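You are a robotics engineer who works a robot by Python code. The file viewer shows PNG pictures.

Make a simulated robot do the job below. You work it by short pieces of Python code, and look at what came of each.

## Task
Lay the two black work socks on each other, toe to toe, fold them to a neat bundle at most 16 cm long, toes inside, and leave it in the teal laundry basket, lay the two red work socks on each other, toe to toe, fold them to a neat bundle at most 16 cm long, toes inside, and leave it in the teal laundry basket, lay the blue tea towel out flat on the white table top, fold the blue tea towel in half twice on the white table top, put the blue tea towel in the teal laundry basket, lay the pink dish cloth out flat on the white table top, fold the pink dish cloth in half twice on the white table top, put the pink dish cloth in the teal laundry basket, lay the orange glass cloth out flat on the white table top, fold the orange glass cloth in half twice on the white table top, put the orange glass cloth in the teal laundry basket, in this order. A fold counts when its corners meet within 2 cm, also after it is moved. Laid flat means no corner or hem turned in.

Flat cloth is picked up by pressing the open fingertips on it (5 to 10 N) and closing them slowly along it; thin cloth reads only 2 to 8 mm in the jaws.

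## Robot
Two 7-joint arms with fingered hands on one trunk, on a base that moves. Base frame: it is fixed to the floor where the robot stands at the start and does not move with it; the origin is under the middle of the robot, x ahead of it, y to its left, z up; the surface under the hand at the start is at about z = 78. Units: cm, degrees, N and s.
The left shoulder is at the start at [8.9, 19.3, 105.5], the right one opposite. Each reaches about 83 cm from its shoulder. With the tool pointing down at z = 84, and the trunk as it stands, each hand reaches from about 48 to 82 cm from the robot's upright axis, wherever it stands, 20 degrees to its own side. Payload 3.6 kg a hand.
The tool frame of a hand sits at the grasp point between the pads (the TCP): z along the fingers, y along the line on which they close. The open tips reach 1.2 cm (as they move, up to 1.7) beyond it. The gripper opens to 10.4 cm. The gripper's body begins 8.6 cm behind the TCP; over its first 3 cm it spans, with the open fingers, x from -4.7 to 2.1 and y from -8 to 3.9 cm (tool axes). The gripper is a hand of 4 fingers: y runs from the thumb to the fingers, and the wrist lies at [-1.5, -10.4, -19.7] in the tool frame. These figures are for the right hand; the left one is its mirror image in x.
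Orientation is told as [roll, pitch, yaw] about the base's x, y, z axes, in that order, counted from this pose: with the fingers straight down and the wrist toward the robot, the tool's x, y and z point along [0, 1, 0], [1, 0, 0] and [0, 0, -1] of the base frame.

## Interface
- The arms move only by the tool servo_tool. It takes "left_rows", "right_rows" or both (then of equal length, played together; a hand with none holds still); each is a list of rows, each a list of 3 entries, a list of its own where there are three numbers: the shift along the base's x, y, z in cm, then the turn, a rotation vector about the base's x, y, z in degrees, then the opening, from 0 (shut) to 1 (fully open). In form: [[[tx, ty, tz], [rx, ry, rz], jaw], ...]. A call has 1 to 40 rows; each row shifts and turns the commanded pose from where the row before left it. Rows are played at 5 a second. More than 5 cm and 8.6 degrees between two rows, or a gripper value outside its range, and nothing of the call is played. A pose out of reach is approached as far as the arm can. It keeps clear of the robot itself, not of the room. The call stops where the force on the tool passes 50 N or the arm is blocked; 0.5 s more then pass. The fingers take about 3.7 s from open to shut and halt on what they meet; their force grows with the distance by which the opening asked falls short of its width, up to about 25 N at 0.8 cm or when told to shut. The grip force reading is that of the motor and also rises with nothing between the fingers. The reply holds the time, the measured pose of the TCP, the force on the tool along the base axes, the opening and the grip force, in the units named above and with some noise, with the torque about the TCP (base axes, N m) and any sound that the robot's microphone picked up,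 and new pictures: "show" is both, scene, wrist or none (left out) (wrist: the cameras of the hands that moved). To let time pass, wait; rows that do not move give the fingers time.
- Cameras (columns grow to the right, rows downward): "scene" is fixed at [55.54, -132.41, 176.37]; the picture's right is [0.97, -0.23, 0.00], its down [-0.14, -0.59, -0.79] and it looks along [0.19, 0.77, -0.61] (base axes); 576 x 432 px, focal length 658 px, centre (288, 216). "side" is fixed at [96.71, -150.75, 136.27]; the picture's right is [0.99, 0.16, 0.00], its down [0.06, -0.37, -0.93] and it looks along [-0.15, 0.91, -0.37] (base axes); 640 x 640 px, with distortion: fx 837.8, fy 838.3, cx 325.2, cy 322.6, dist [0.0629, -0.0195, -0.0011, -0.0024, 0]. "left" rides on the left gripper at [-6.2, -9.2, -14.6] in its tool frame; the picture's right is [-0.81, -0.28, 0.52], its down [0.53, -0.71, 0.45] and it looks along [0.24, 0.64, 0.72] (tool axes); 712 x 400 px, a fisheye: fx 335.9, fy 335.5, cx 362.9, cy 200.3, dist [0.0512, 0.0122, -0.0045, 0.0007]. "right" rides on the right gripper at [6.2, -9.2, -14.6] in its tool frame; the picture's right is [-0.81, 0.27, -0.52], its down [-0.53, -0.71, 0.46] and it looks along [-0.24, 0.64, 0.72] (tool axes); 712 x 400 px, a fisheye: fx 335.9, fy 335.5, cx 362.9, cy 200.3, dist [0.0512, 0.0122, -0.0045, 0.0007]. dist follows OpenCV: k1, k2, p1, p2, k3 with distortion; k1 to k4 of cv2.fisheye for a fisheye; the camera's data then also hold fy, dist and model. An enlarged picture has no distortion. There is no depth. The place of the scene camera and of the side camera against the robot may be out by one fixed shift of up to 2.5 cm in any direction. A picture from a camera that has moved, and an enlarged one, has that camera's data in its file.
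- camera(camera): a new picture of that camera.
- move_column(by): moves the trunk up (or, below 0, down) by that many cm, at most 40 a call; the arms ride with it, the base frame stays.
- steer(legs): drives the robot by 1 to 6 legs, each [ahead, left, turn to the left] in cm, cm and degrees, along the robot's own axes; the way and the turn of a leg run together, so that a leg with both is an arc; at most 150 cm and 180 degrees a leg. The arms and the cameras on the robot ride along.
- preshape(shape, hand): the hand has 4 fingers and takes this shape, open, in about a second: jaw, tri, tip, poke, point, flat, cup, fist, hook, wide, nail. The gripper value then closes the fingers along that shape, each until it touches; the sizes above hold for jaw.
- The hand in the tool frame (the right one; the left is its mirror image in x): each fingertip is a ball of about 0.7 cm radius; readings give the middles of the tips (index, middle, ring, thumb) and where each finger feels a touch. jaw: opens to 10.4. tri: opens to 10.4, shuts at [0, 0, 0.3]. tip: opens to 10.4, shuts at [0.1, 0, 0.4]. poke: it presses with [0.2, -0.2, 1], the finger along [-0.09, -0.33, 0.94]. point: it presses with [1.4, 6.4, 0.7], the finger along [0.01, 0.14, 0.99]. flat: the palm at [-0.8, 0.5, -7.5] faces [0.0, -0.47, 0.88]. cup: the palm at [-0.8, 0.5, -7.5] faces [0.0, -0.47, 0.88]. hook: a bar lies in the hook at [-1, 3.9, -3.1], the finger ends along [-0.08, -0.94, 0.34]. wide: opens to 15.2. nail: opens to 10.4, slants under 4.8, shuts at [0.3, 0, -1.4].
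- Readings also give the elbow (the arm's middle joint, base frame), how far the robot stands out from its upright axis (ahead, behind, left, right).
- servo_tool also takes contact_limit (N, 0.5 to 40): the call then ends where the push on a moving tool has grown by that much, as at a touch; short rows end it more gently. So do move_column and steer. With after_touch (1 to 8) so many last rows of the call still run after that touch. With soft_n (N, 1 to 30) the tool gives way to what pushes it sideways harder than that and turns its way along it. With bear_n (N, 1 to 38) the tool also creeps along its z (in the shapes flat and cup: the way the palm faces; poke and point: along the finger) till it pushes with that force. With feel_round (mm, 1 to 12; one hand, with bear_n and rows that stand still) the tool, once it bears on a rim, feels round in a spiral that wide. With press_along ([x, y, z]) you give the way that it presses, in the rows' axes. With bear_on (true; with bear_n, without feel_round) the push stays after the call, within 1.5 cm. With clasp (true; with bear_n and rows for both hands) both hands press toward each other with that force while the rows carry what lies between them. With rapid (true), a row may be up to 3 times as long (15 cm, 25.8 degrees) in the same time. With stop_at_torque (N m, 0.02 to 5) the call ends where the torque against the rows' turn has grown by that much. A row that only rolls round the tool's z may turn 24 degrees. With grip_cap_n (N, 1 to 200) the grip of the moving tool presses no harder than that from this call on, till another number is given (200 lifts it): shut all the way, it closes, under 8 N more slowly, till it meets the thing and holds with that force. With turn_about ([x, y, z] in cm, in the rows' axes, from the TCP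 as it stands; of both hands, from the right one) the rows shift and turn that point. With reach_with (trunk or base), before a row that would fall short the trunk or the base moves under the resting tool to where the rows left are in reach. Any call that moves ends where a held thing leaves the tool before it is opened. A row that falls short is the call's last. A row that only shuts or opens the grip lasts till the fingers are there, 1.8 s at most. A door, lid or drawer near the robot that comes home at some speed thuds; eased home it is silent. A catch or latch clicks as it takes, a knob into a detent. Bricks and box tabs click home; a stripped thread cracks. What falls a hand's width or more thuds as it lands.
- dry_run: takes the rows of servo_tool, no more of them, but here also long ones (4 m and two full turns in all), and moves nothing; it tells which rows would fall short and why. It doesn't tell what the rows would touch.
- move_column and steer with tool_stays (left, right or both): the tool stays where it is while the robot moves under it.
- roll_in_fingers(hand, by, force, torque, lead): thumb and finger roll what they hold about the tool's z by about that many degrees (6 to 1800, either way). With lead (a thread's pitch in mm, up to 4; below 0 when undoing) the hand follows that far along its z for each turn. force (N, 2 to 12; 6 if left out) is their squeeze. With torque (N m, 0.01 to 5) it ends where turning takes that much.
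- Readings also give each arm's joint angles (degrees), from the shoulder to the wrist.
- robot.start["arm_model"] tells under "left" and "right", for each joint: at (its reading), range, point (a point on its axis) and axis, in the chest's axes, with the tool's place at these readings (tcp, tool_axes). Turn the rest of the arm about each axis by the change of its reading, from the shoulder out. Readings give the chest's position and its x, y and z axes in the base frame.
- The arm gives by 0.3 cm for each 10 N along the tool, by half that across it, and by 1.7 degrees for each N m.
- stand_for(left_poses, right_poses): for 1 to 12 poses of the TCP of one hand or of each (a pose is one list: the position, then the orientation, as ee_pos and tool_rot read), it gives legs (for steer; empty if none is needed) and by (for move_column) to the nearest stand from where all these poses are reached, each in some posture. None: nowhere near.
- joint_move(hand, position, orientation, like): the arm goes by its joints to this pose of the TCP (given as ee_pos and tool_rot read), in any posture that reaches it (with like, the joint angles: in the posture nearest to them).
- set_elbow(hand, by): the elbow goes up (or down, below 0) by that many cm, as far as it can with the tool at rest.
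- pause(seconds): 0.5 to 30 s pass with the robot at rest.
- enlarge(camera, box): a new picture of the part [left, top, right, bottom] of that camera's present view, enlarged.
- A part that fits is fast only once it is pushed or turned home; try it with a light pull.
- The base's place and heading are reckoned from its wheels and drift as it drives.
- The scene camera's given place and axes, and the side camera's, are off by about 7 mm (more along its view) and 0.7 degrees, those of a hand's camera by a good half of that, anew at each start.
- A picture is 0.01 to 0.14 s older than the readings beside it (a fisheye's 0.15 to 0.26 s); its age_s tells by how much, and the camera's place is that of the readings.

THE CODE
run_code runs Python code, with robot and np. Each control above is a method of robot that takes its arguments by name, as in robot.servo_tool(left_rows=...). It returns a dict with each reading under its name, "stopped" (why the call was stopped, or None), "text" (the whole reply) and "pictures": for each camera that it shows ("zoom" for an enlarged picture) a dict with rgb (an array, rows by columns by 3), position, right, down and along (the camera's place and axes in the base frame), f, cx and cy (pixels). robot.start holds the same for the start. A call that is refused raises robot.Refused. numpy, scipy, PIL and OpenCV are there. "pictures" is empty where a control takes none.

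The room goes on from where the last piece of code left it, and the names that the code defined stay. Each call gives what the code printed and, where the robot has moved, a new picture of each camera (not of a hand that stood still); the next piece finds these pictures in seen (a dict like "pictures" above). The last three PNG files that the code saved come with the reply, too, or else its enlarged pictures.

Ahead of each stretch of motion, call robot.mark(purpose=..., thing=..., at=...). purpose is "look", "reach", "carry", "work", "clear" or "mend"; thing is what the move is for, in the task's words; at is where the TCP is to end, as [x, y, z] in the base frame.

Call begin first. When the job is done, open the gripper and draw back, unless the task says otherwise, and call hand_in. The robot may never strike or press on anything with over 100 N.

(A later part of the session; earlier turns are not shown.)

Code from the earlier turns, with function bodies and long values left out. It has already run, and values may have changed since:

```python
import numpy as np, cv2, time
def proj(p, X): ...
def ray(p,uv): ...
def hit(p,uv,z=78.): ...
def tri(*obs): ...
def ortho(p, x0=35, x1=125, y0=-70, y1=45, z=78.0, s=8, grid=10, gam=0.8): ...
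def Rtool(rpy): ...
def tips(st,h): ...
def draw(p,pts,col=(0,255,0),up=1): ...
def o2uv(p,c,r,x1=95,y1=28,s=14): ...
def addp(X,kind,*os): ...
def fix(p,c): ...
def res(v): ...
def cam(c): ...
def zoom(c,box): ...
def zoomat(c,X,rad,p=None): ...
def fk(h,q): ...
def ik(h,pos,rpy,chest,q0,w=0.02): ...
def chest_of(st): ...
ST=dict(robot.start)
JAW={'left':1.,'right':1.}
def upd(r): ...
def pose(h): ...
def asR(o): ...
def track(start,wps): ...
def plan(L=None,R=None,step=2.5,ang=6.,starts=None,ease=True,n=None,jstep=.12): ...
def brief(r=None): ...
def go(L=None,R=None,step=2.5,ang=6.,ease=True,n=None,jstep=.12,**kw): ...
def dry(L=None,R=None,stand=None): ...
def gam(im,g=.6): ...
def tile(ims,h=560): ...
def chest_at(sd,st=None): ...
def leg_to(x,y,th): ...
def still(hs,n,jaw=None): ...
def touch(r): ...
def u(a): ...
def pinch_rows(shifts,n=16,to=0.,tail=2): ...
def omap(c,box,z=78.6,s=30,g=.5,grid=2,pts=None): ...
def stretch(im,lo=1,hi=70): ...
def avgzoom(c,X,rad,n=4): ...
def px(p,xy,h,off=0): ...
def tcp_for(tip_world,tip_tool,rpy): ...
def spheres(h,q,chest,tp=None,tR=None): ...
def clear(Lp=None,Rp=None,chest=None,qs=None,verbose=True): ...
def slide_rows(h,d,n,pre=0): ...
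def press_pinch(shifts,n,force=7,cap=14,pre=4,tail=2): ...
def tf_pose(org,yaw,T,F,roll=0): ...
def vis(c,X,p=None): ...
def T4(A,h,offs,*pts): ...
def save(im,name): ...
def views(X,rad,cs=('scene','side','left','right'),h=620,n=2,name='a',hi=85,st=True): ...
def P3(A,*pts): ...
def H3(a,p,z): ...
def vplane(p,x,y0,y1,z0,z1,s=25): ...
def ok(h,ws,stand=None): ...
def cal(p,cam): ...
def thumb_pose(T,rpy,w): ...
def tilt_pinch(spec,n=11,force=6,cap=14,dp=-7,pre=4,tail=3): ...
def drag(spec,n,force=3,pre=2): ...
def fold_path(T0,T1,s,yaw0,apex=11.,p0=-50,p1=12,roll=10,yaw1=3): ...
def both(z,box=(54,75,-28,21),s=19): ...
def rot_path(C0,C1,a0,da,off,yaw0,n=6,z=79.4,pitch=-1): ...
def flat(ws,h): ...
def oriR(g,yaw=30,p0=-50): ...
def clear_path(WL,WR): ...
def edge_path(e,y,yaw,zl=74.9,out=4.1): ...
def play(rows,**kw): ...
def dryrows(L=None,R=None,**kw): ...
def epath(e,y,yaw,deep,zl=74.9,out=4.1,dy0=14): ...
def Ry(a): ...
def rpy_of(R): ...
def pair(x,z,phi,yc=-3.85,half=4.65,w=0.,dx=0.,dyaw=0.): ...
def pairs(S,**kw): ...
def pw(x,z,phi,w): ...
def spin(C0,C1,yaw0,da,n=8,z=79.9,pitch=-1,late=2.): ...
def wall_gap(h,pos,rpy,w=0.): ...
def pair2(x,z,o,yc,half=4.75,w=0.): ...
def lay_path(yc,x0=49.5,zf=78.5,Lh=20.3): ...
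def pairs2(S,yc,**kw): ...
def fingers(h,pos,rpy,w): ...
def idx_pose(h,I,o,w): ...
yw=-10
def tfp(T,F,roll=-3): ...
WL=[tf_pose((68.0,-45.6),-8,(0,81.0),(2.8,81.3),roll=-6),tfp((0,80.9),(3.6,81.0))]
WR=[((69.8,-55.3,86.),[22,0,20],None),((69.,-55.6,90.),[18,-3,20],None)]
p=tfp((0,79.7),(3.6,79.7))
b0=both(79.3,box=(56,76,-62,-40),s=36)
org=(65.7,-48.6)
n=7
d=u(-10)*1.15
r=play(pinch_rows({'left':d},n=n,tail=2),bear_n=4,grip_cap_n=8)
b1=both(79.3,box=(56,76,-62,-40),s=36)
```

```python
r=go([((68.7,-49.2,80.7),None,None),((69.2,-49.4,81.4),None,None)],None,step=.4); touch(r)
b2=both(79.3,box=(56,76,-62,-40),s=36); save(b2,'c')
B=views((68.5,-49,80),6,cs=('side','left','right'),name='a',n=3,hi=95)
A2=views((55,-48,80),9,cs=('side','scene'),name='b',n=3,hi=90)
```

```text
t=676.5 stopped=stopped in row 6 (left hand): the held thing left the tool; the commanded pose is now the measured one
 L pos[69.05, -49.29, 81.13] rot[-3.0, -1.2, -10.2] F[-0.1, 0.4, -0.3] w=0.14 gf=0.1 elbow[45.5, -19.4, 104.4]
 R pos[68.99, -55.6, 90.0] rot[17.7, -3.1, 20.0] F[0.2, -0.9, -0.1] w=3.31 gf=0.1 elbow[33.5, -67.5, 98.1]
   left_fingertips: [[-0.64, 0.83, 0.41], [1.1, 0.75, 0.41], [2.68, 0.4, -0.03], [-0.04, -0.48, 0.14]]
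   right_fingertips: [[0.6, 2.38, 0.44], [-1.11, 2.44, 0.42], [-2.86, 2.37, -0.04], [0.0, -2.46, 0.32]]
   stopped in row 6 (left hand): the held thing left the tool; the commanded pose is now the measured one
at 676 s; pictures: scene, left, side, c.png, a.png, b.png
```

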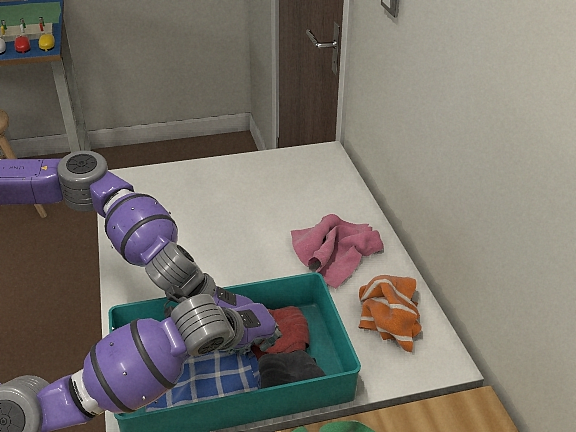

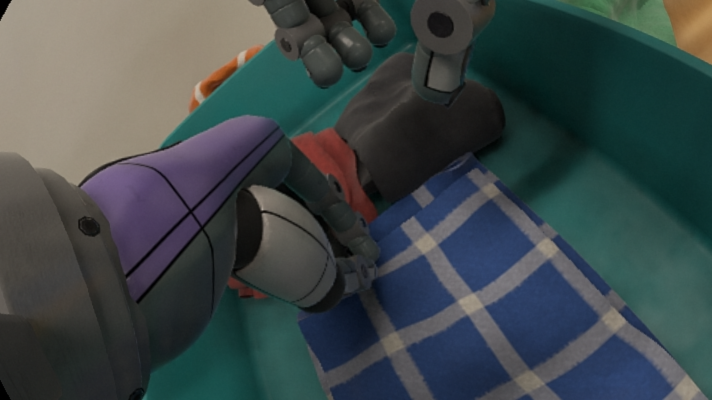

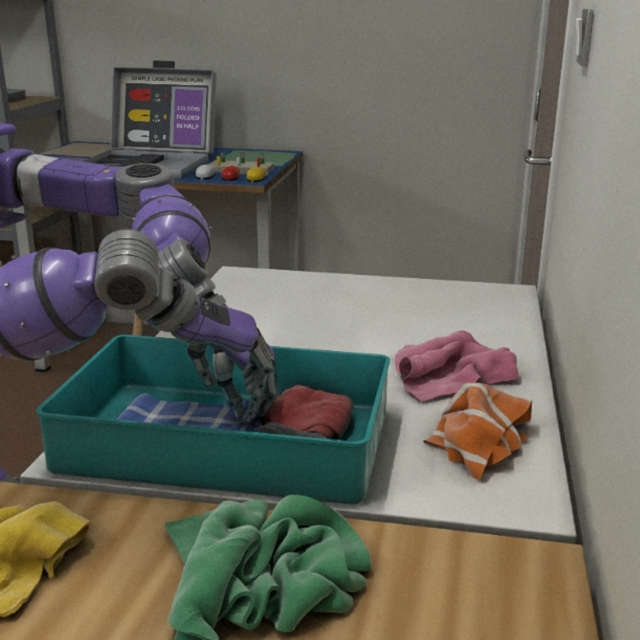

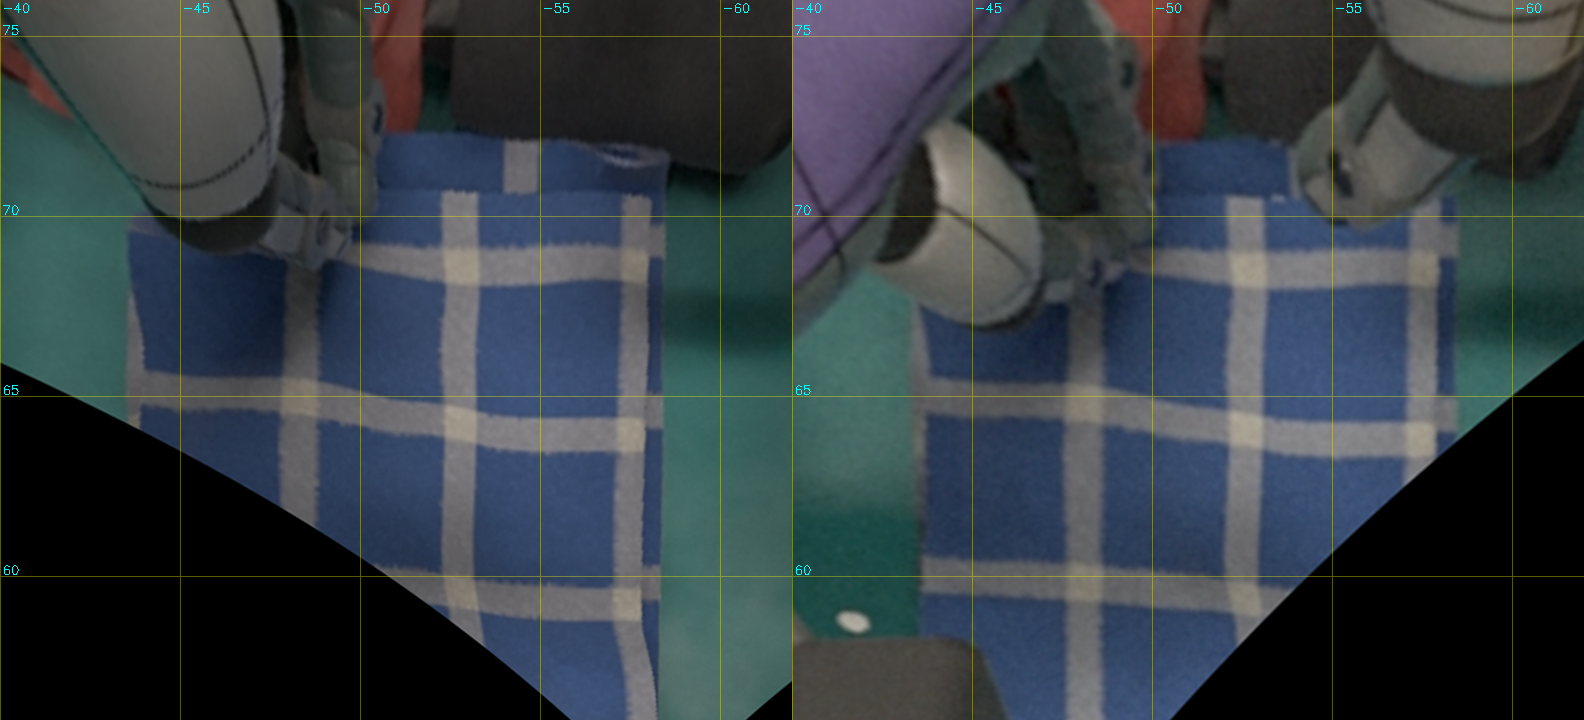

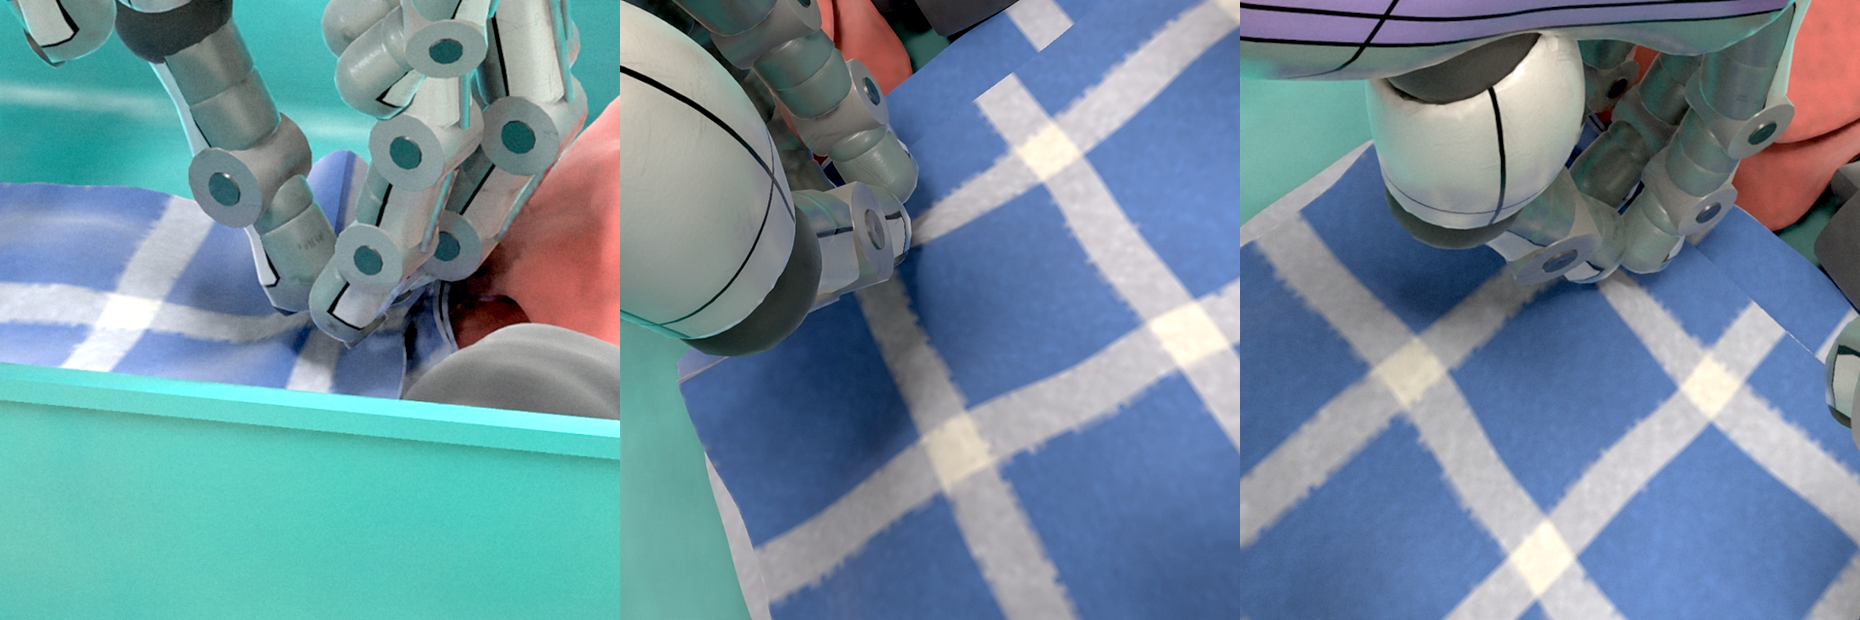

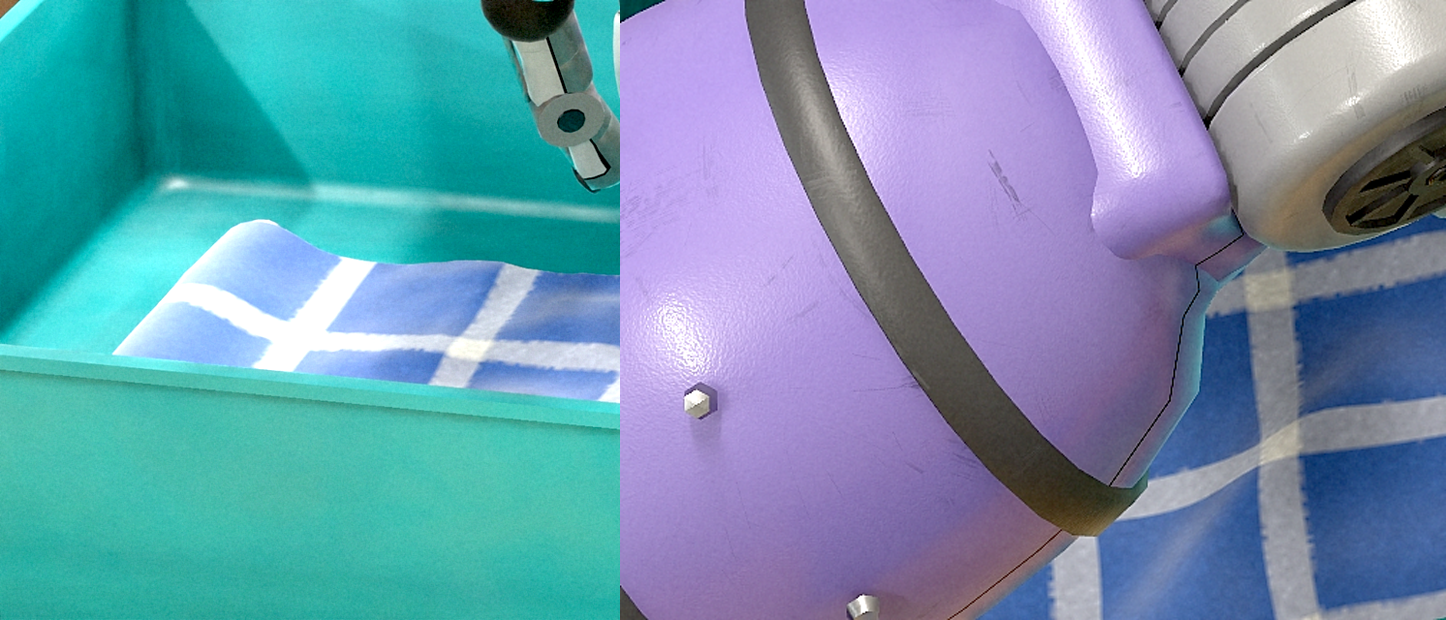

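```python
org=(66.0,-45.3); yw=-12
def tfp(T,F,roll=-5): return tf_pose(org,yw,T,F,roll=roll)
WL=[((68.6,-48.8,82.3),None,.05),tfp((0,82.2),(2.9,82.4))]
print(wall_gap('left',WL[-1][0],WL[-1][1],1.5))
r=go(WL,None,step=1.,ang=4.)
A=views((70,-45,80),3.5,cs=('side','left','right'),name='a',n=4,hi=95)
b2=both(79.3,box=(56,76,-62,-40),s=36); save(b2,'c')
```

```text
(3.0, 'ringpip', 'y1')
t=678.4 stopped=None
 L pos[67.38, -45.61, 82.64] rot[-5.0, -5.4, -11.9] F[-0.1, 0.0, -0.2] w=1.46 gf=0.0 elbow[45.7, -13.2, 104.9]
 R pos[68.99, -55.62, 89.98] rot[17.8, -3.1, 20.0] F[0.3, -0.9, -0.2] w=3.31 gf=0.1 elbow[33.5, -67.5, 98.1]
at 678 s; pictures: scene, left, side, a.png, c.png
```

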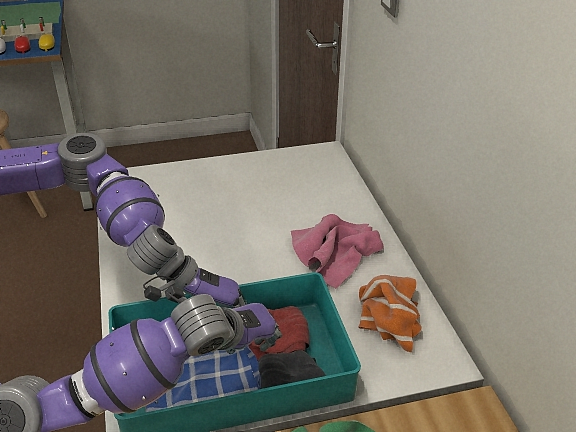

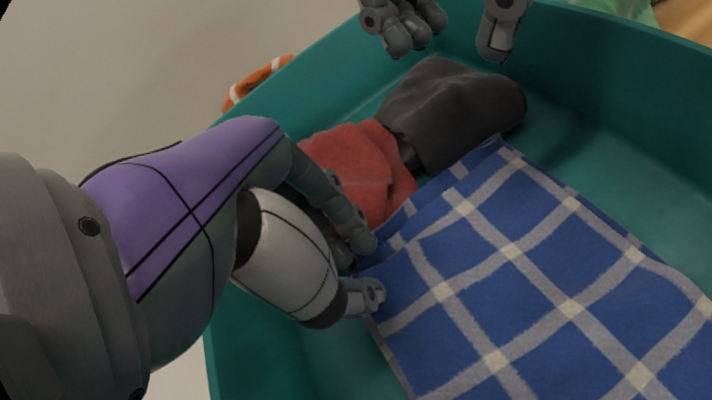

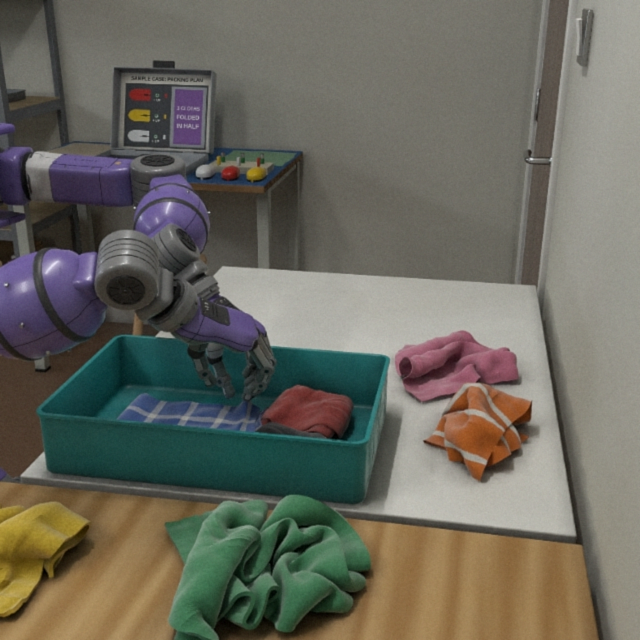

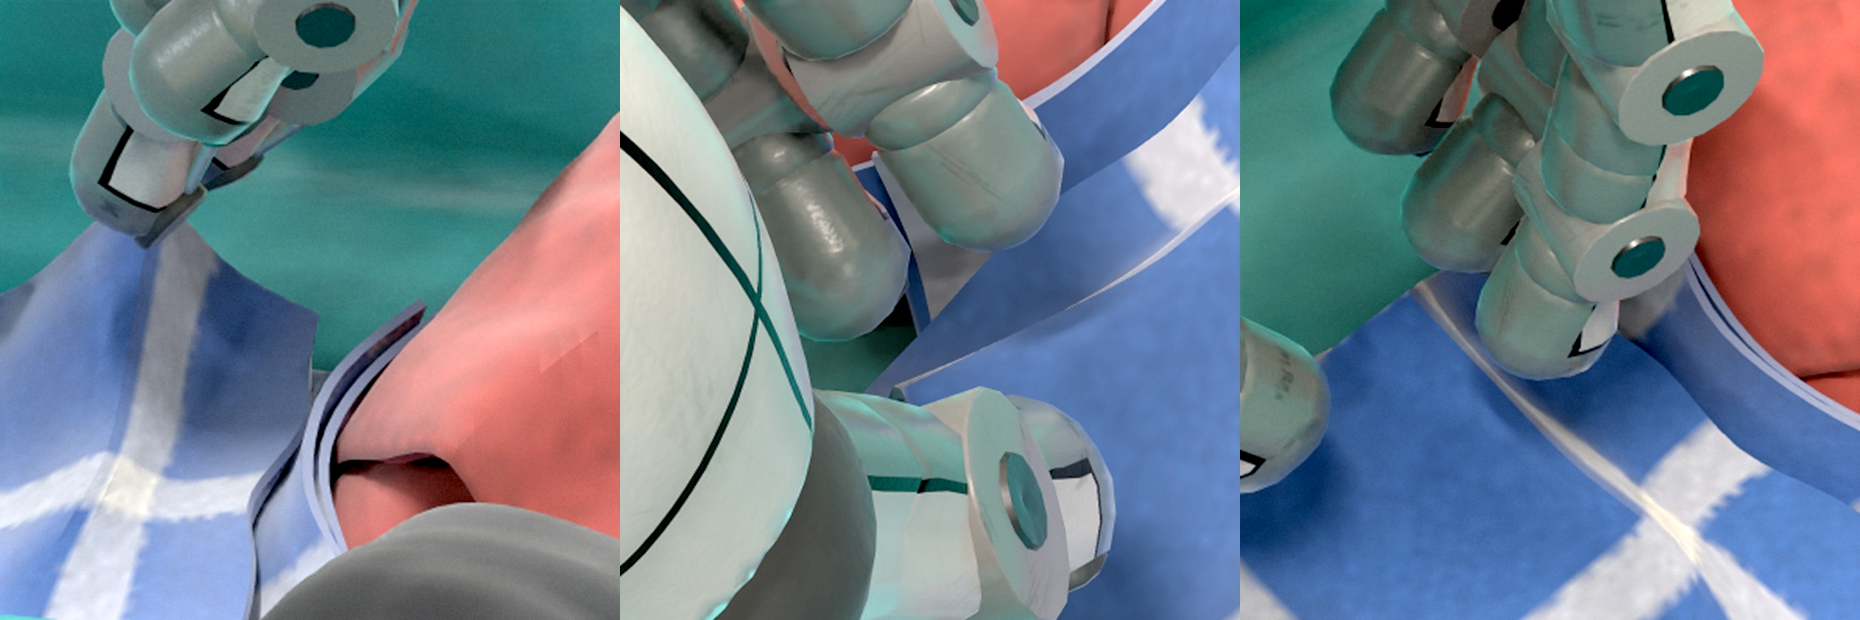

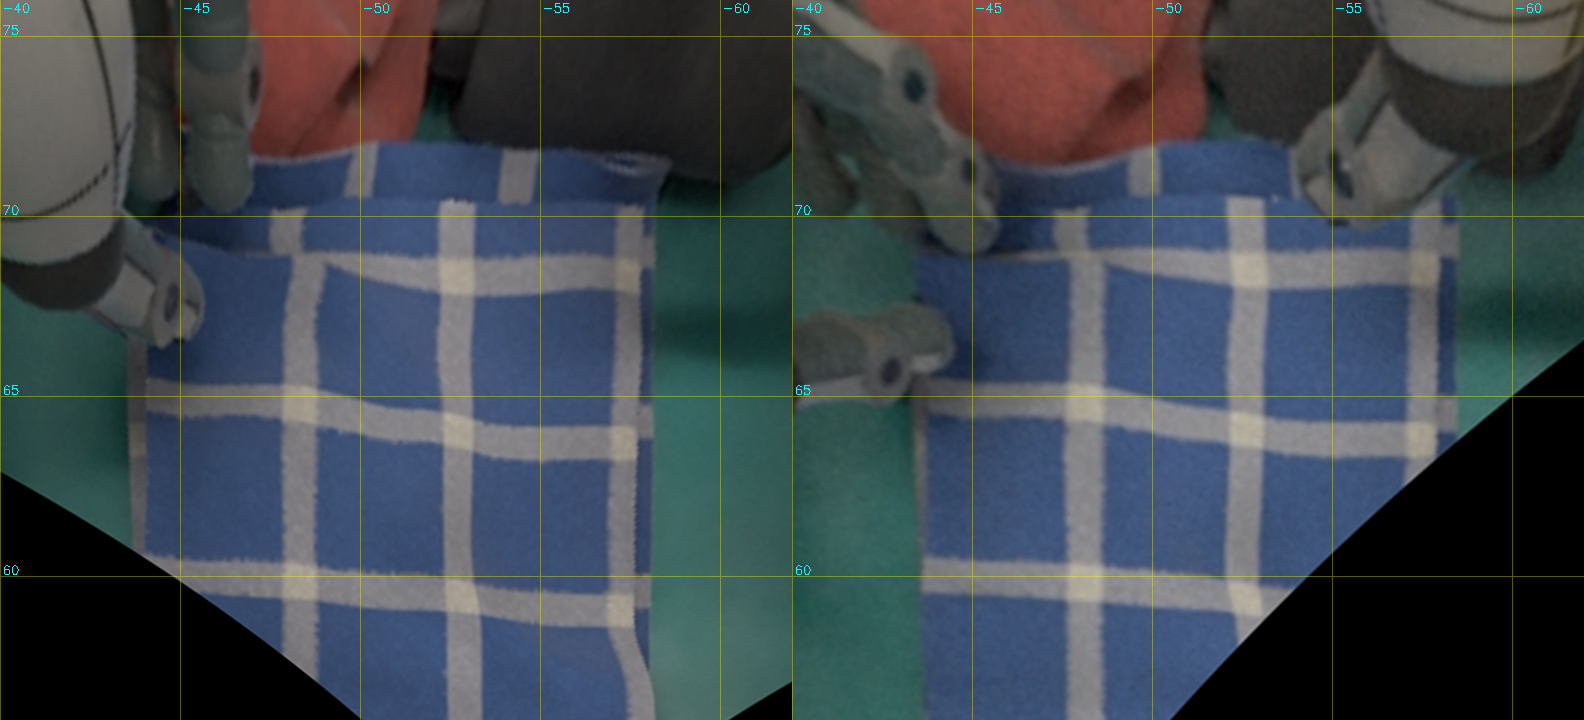

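```python
A=views((70.6,-44.4,80.2),1.9,cs=('side','left','right'),name='a',n=6,hi=97)
B=views((66.5,-43.8,79.2),2.8,cs=('left','right'),name='b',n=4,hi=97)
```

```text
at 678 s; pictures: a.png, b.png
```

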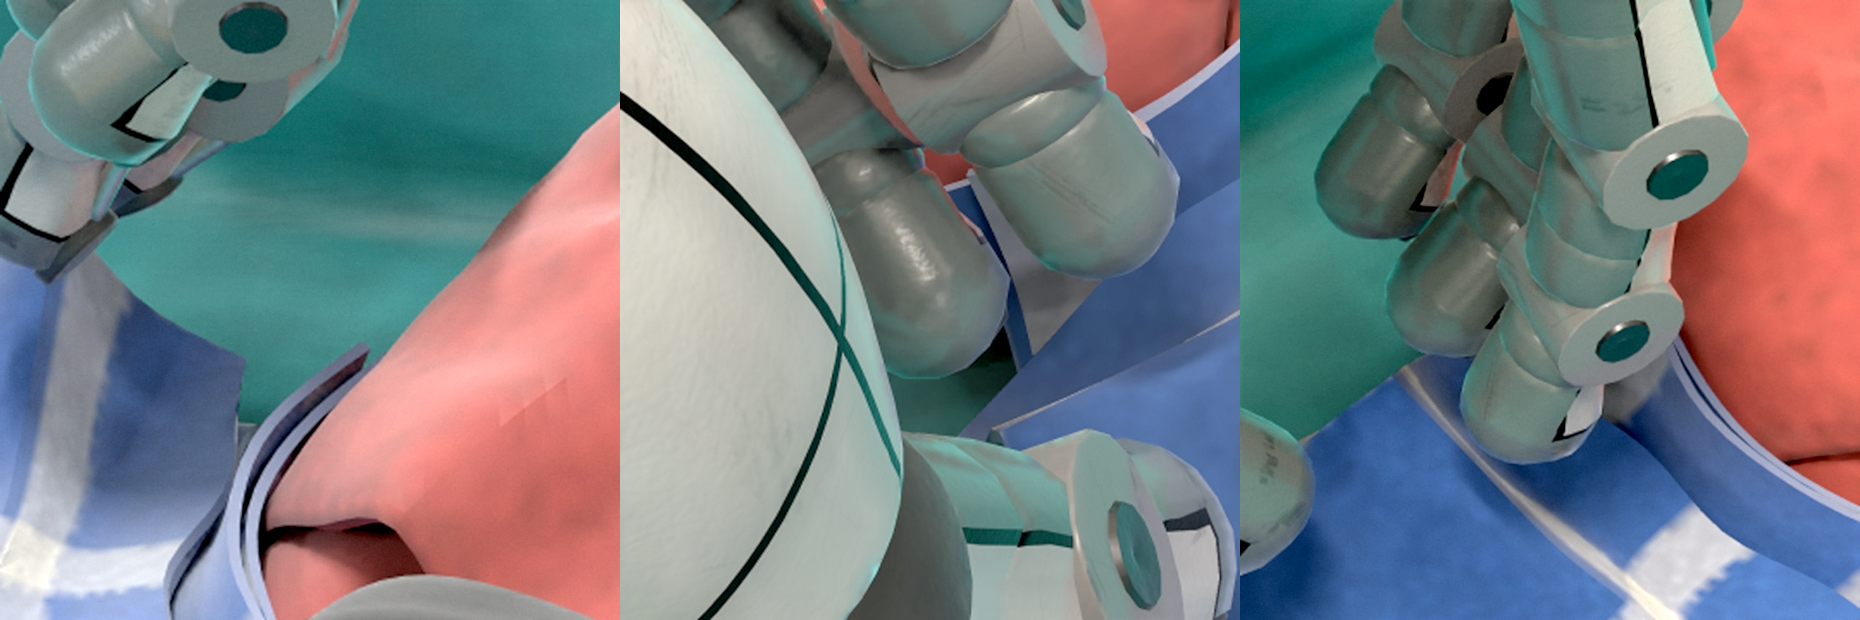

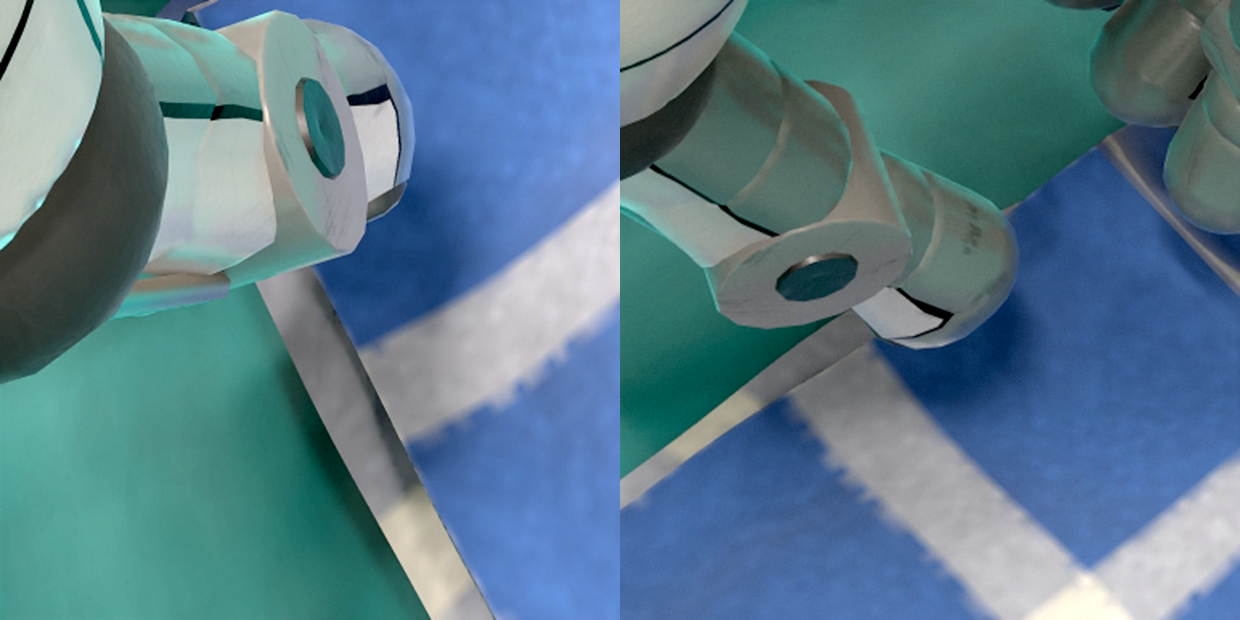

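```python
print('c3',P3(A,(362,343),(970,175),None))
for z in (79.,79.3,79.6): print(z,'c1',H3(A[0],(245,360),z),'c2?',H3(A[0],(245,425),z),'l4 edge',H3(A[1],(1018,372),z),'l3 edge',H3(A[1],(1033,355),z))
print('l2 edge',P3(B,(378,518),(742,391)),'l1 edge',P3(B,(358,352),(876,342)),P3(B,(408,445),(786,398)),'crest',P3(B,(197,10),(1105,140)))
for z in (78.9,79.2): print(H3(B[0],(258,283),z),H3(B[0],(430,618),z))
```

```text
c3 (array([ 71.36, -45.42,  80.4 ]), [0.01, 0.01])
79.0 c1 [ 69.68 -43.34  79.  ] c2? [ 69.99 -44.65  79.  ] l4 edge [ 70.2 -44.6  79. ] l3 edge [ 70.26 -44.81  79.  ]
79.3 c1 [ 69.82 -43.9   79.3 ] c2? [ 70.14 -45.2   79.3 ] l4 edge [ 69.96 -44.66  79.3 ] l3 edge [ 70.02 -44.87  79.3 ]
79.6 c1 [ 69.96 -44.45  79.6 ] c2? [ 70.28 -45.75  79.6 ] l4 edge [ 69.73 -44.73  79.6 ] l3 edge [ 69.78 -44.93  79.6 ]
l2 edge (array([ 64.19, -43.6 ,  79.51]), [0.06, 0.06]) l1 edge (array([ 65.46, -44.1 ,  79.55]), [0.08, 0.08]) (array([ 64.35, -44.2 ,  79.9 ]), [0.08, 0.08]) crest (array([ 68.23, -44.61,  81.17]), [0.14, 0.14])
[ 66.9  -43.46  78.9 ] [ 63.49 -43.5   78.9 ]
[ 66.72 -43.55  79.2 ] [ 63.37 -43.58  79.2 ]
at 678 s; pictures: none, as the robot has not moved
```

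```python
for o,w in (([10,-20,0],1.4),([5,-20,-8],1.6),([15,-18,0],1.6),([8,-22,-5],1.6)):
    for x in (65.2,67.):
        p=thumb_pose((x,-43.85,79.35),o,w)
        print(o,fingers('left',p[0],p[1],w).tolist(),wall_gap('left',p[0],p[1],w),ok('left',[p])[0]); clear((p[0],p[1]),None)
```

```text
[10, -20, 0] [[68.0, -44.4, 80.1], [67.9, -42.7, 80.4], [67.7, -41.2, 81.1], [65.2, -43.8, 79.3], [68.4, -41.4, 84.9]] (1.5, 'ringpip', 'y1') True
gap (7.7, 'palm', 'thumbtip') lowest (84.2, 'left', 'knuckle') err 0.0 0
[10, -20, 0] [[69.8, -44.4, 80.1], [69.7, -42.7, 80.4], [69.5, -41.2, 81.1], [67.0, -43.8, 79.3], [70.2, -41.4, 84.9]] (1.5, 'ringpip', 'y1') True
gap (7.2, 'cam', 'thumbtip') lowest (84.3, 'left', 'knuckle') err 0.0 0
[5, -20, -8] [[68.0, -44.8, 80.2], [68.2, -43.2, 80.4], [68.3, -41.5, 80.9], [65.2, -43.8, 79.3], [68.9, -41.6, 84.8]] (0.9, 'palm', 'y1') True
gap (9.0, 'knuckle', 'fingers') lowest (84.5, 'left', 'knuckle') err 0.0 0
[5, -20, -8] [[69.8, -44.8, 80.2], [70.0, -43.2, 80.4], [70.1, -41.5, 80.9], [67.0, -43.8, 79.3], [70.7, -41.6, 84.8]] (0.9, 'palm', 'y1') True
gap (7.8, 'knuckle', 'fingers') lowest (84.3, 'left', 'knuckle') err 0.0 0
[15, -18, 0] [[68.2, -44.4, 80.0], [68.0, -42.8, 80.5], [67.9, -41.3, 81.3], [65.2, -43.8, 79.3], [68.6, -41.8, 85.0]] (1.6, 'ringtip', 'y1') True
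gap (7.5, 'palm', 'thumbtip') lowest (83.6, 'left', 'knuckle') err 0.0 0
[15, -18, 0] [[70.0, -44.4, 80.0], [69.8, -42.8, 80.5], [69.7, -41.3, 81.3], [67.0, -43.8, 79.3], [70.4, -41.8, 85.0]] (1.6, 'ringtip', 'y1') True
gap (5.9, 'cam', 'thumbtip') lowest (83.9, 'left', 'knuckle') err 0.0 0
[8, -22, -5] [[68.0, -44.7, 80.3], [68.1, -43.0, 80.5], [68.1, -41.4, 81.1], [65.2, -43.8, 79.3], [68.5, -41.6, 85.0]] (1.6, 'flange', 'y1') True
gap (8.8, 'palm', 'thumbtip') lowest (83.9, 'left', 'knuckle') err 0.0 0
[8, -22, -5] [[69.8, -44.7, 80.3], [69.9, -43.0, 80.5], [69.9, -41.4, 81.1], [67.0, -43.8, 79.3], [70.3, -41.6, 85.0]] (1.6, 'flange', 'y1') True
gap (8.3, 'knuckle', 'fingers') lowest (83.9, 'left', 'knuckle') err 0.0 0
at 678 s; pictures: scene, side
```

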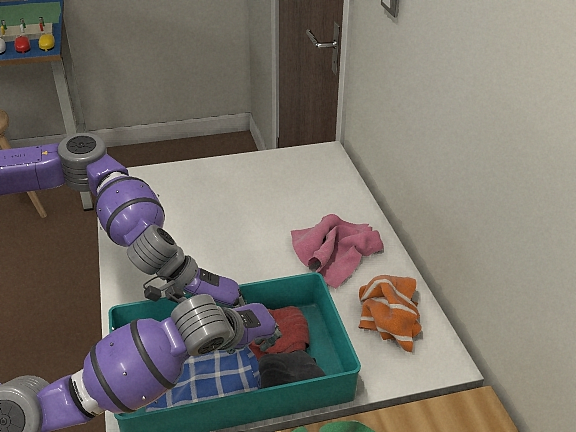

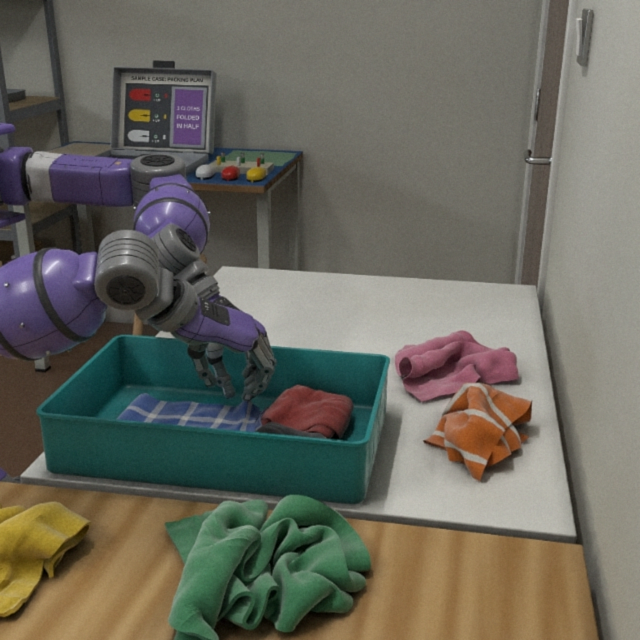

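```python
o=[8,-22,-5]; w=1.6
WL=[thumb_pose((65.8,-44.0,81.2),o,w),thumb_pose((65.8,-43.85,79.6),o,w)]
r=go(WL,None,step=.6,ang=4.)
r=play(still(['left'],4),bear_n=1.8,press_along=[0,0,-1]); brief(); print(tips(ST,'left').round(2))
A=views((67.5,-44.5,79.8),4,cs=('side','left','right'),name='a',n=3,hi=95)
```

```text
t=680.7 stopped=None
 L pos[67.12, -43.99, 80.5] rot[7.8, -22.0, -5.1] F[-0.1, 0.5, 0.5] w=1.48 gf=0.0 elbow[45.7, -16.4, 103.6]
 R pos[68.99, -55.6, 89.99] rot[17.7, -3.1, 20.0] F[0.4, -0.8, -0.1] w=3.31 gf=0.1 elbow[33.6, -67.5, 98.1]
t=681.7 stopped=None
 L pos[67.11, -43.97, 80.45] rot[7.8, -22.0, -5.1] F[-0.3, 0.8, 1.7] w=1.49 gf=0.0 elbow[45.7, -16.4, 103.5]
 R pos[68.99, -55.59, 89.99] rot[17.7, -3.1, 20.0] F[0.4, -0.7, -0.2] w=3.31 gf=0.2 elbow[33.6, -67.5, 98.1]
[[ 68.62 -44.65  80.52]
 [ 68.67 -42.98  80.8 ]
 [ 68.65 -41.37  81.28]
 [ 65.87 -43.85  79.66]]
at 682 s; pictures: scene, left, side, a.png
```

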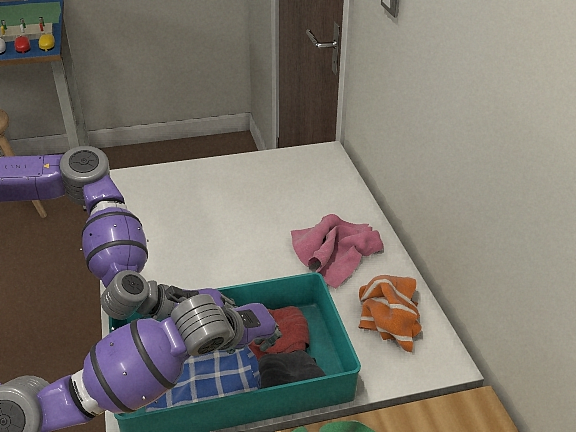

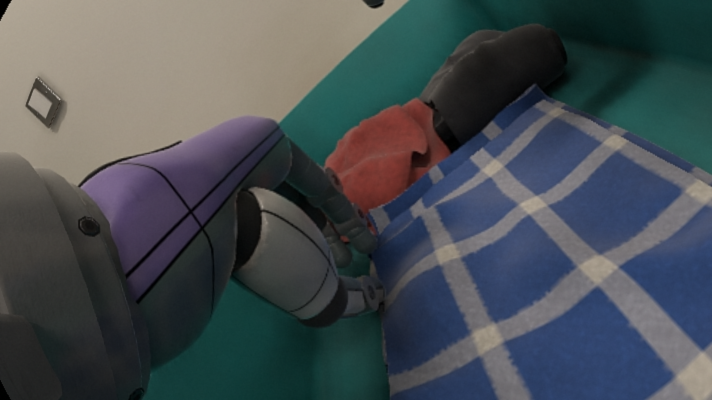

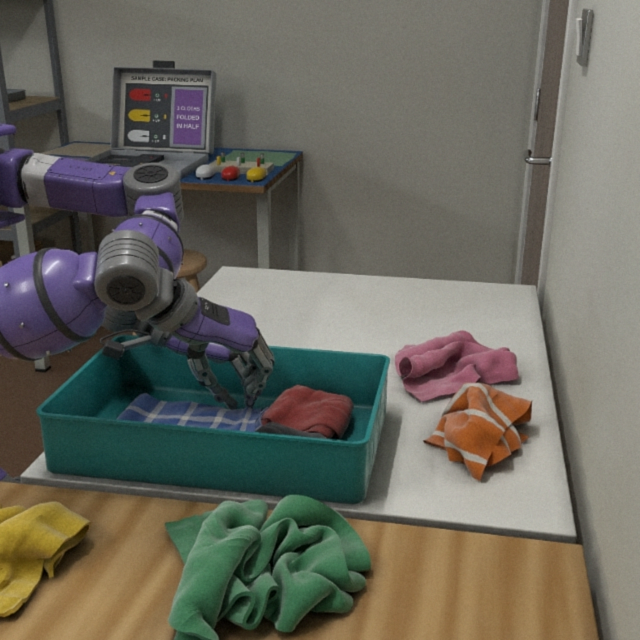

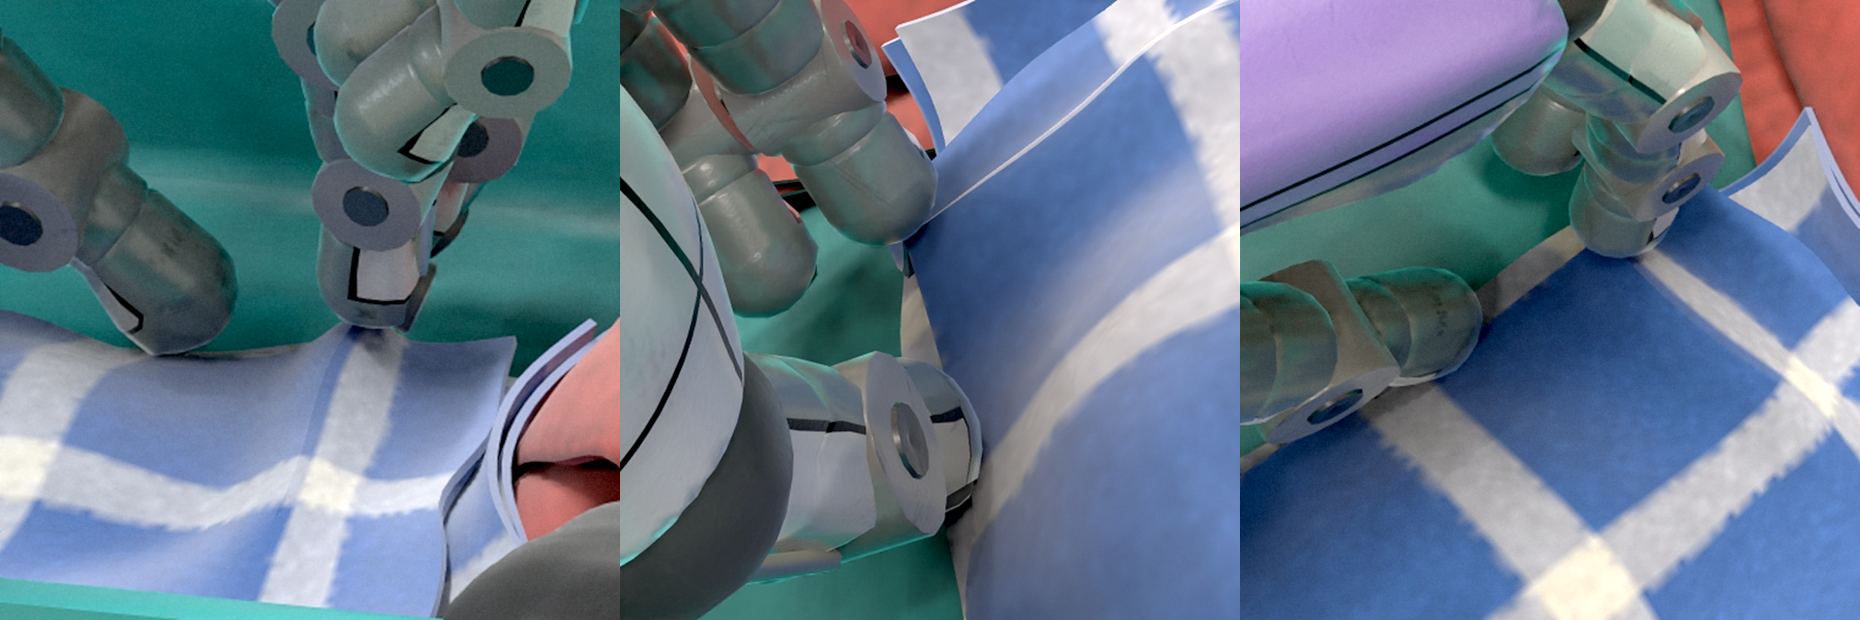

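```python
print('c3',P3(A,(590,320),(898,25),(1810,108)),P3(A,None,(898,25),(1810,108)))
r=play({'left_rows':[[[.3,0,0],[0,0,0],JAW['left']]]*3},bear_n=1.8,press_along=[0,0,-1]); brief(); print(tips(ST,'left').round(2))
A=views((67.5,-44.5,79.8),4,cs=('side','left','right'),name='a',n=3,hi=95)
b2=both(79.4,box=(56,76,-62,-40),s=36); save(b2,'c')
```

```text
c3 (array([ 71.43, -45.22,  80.43]), [0.16, 0.2, 0.33]) (array([ 71.64, -45.1 ,  80.33]), [0.25, 0.25])
t=682.7 stopped=None
 L pos[67.93, -43.99, 80.56] rot[7.8, -21.9, -5.1] F[-0.9, 0.3, 2.2] w=1.44 gf=0.1 elbow[45.7, -16.5, 103.5]
 R pos[68.97, -55.6, 90.0] rot[17.7, -3.1, 20.0] F[0.1, -0.9, -0.1] w=3.31 gf=0.1 elbow[33.6, -67.5, 98.1]
[[ 69.44 -44.67  80.63]
 [ 69.49 -43.    80.91]
 [ 69.47 -41.39  81.39]
 [ 66.44 -43.79  79.58]]
at 683 s; pictures: scene, left, side, a.png, c.png
```

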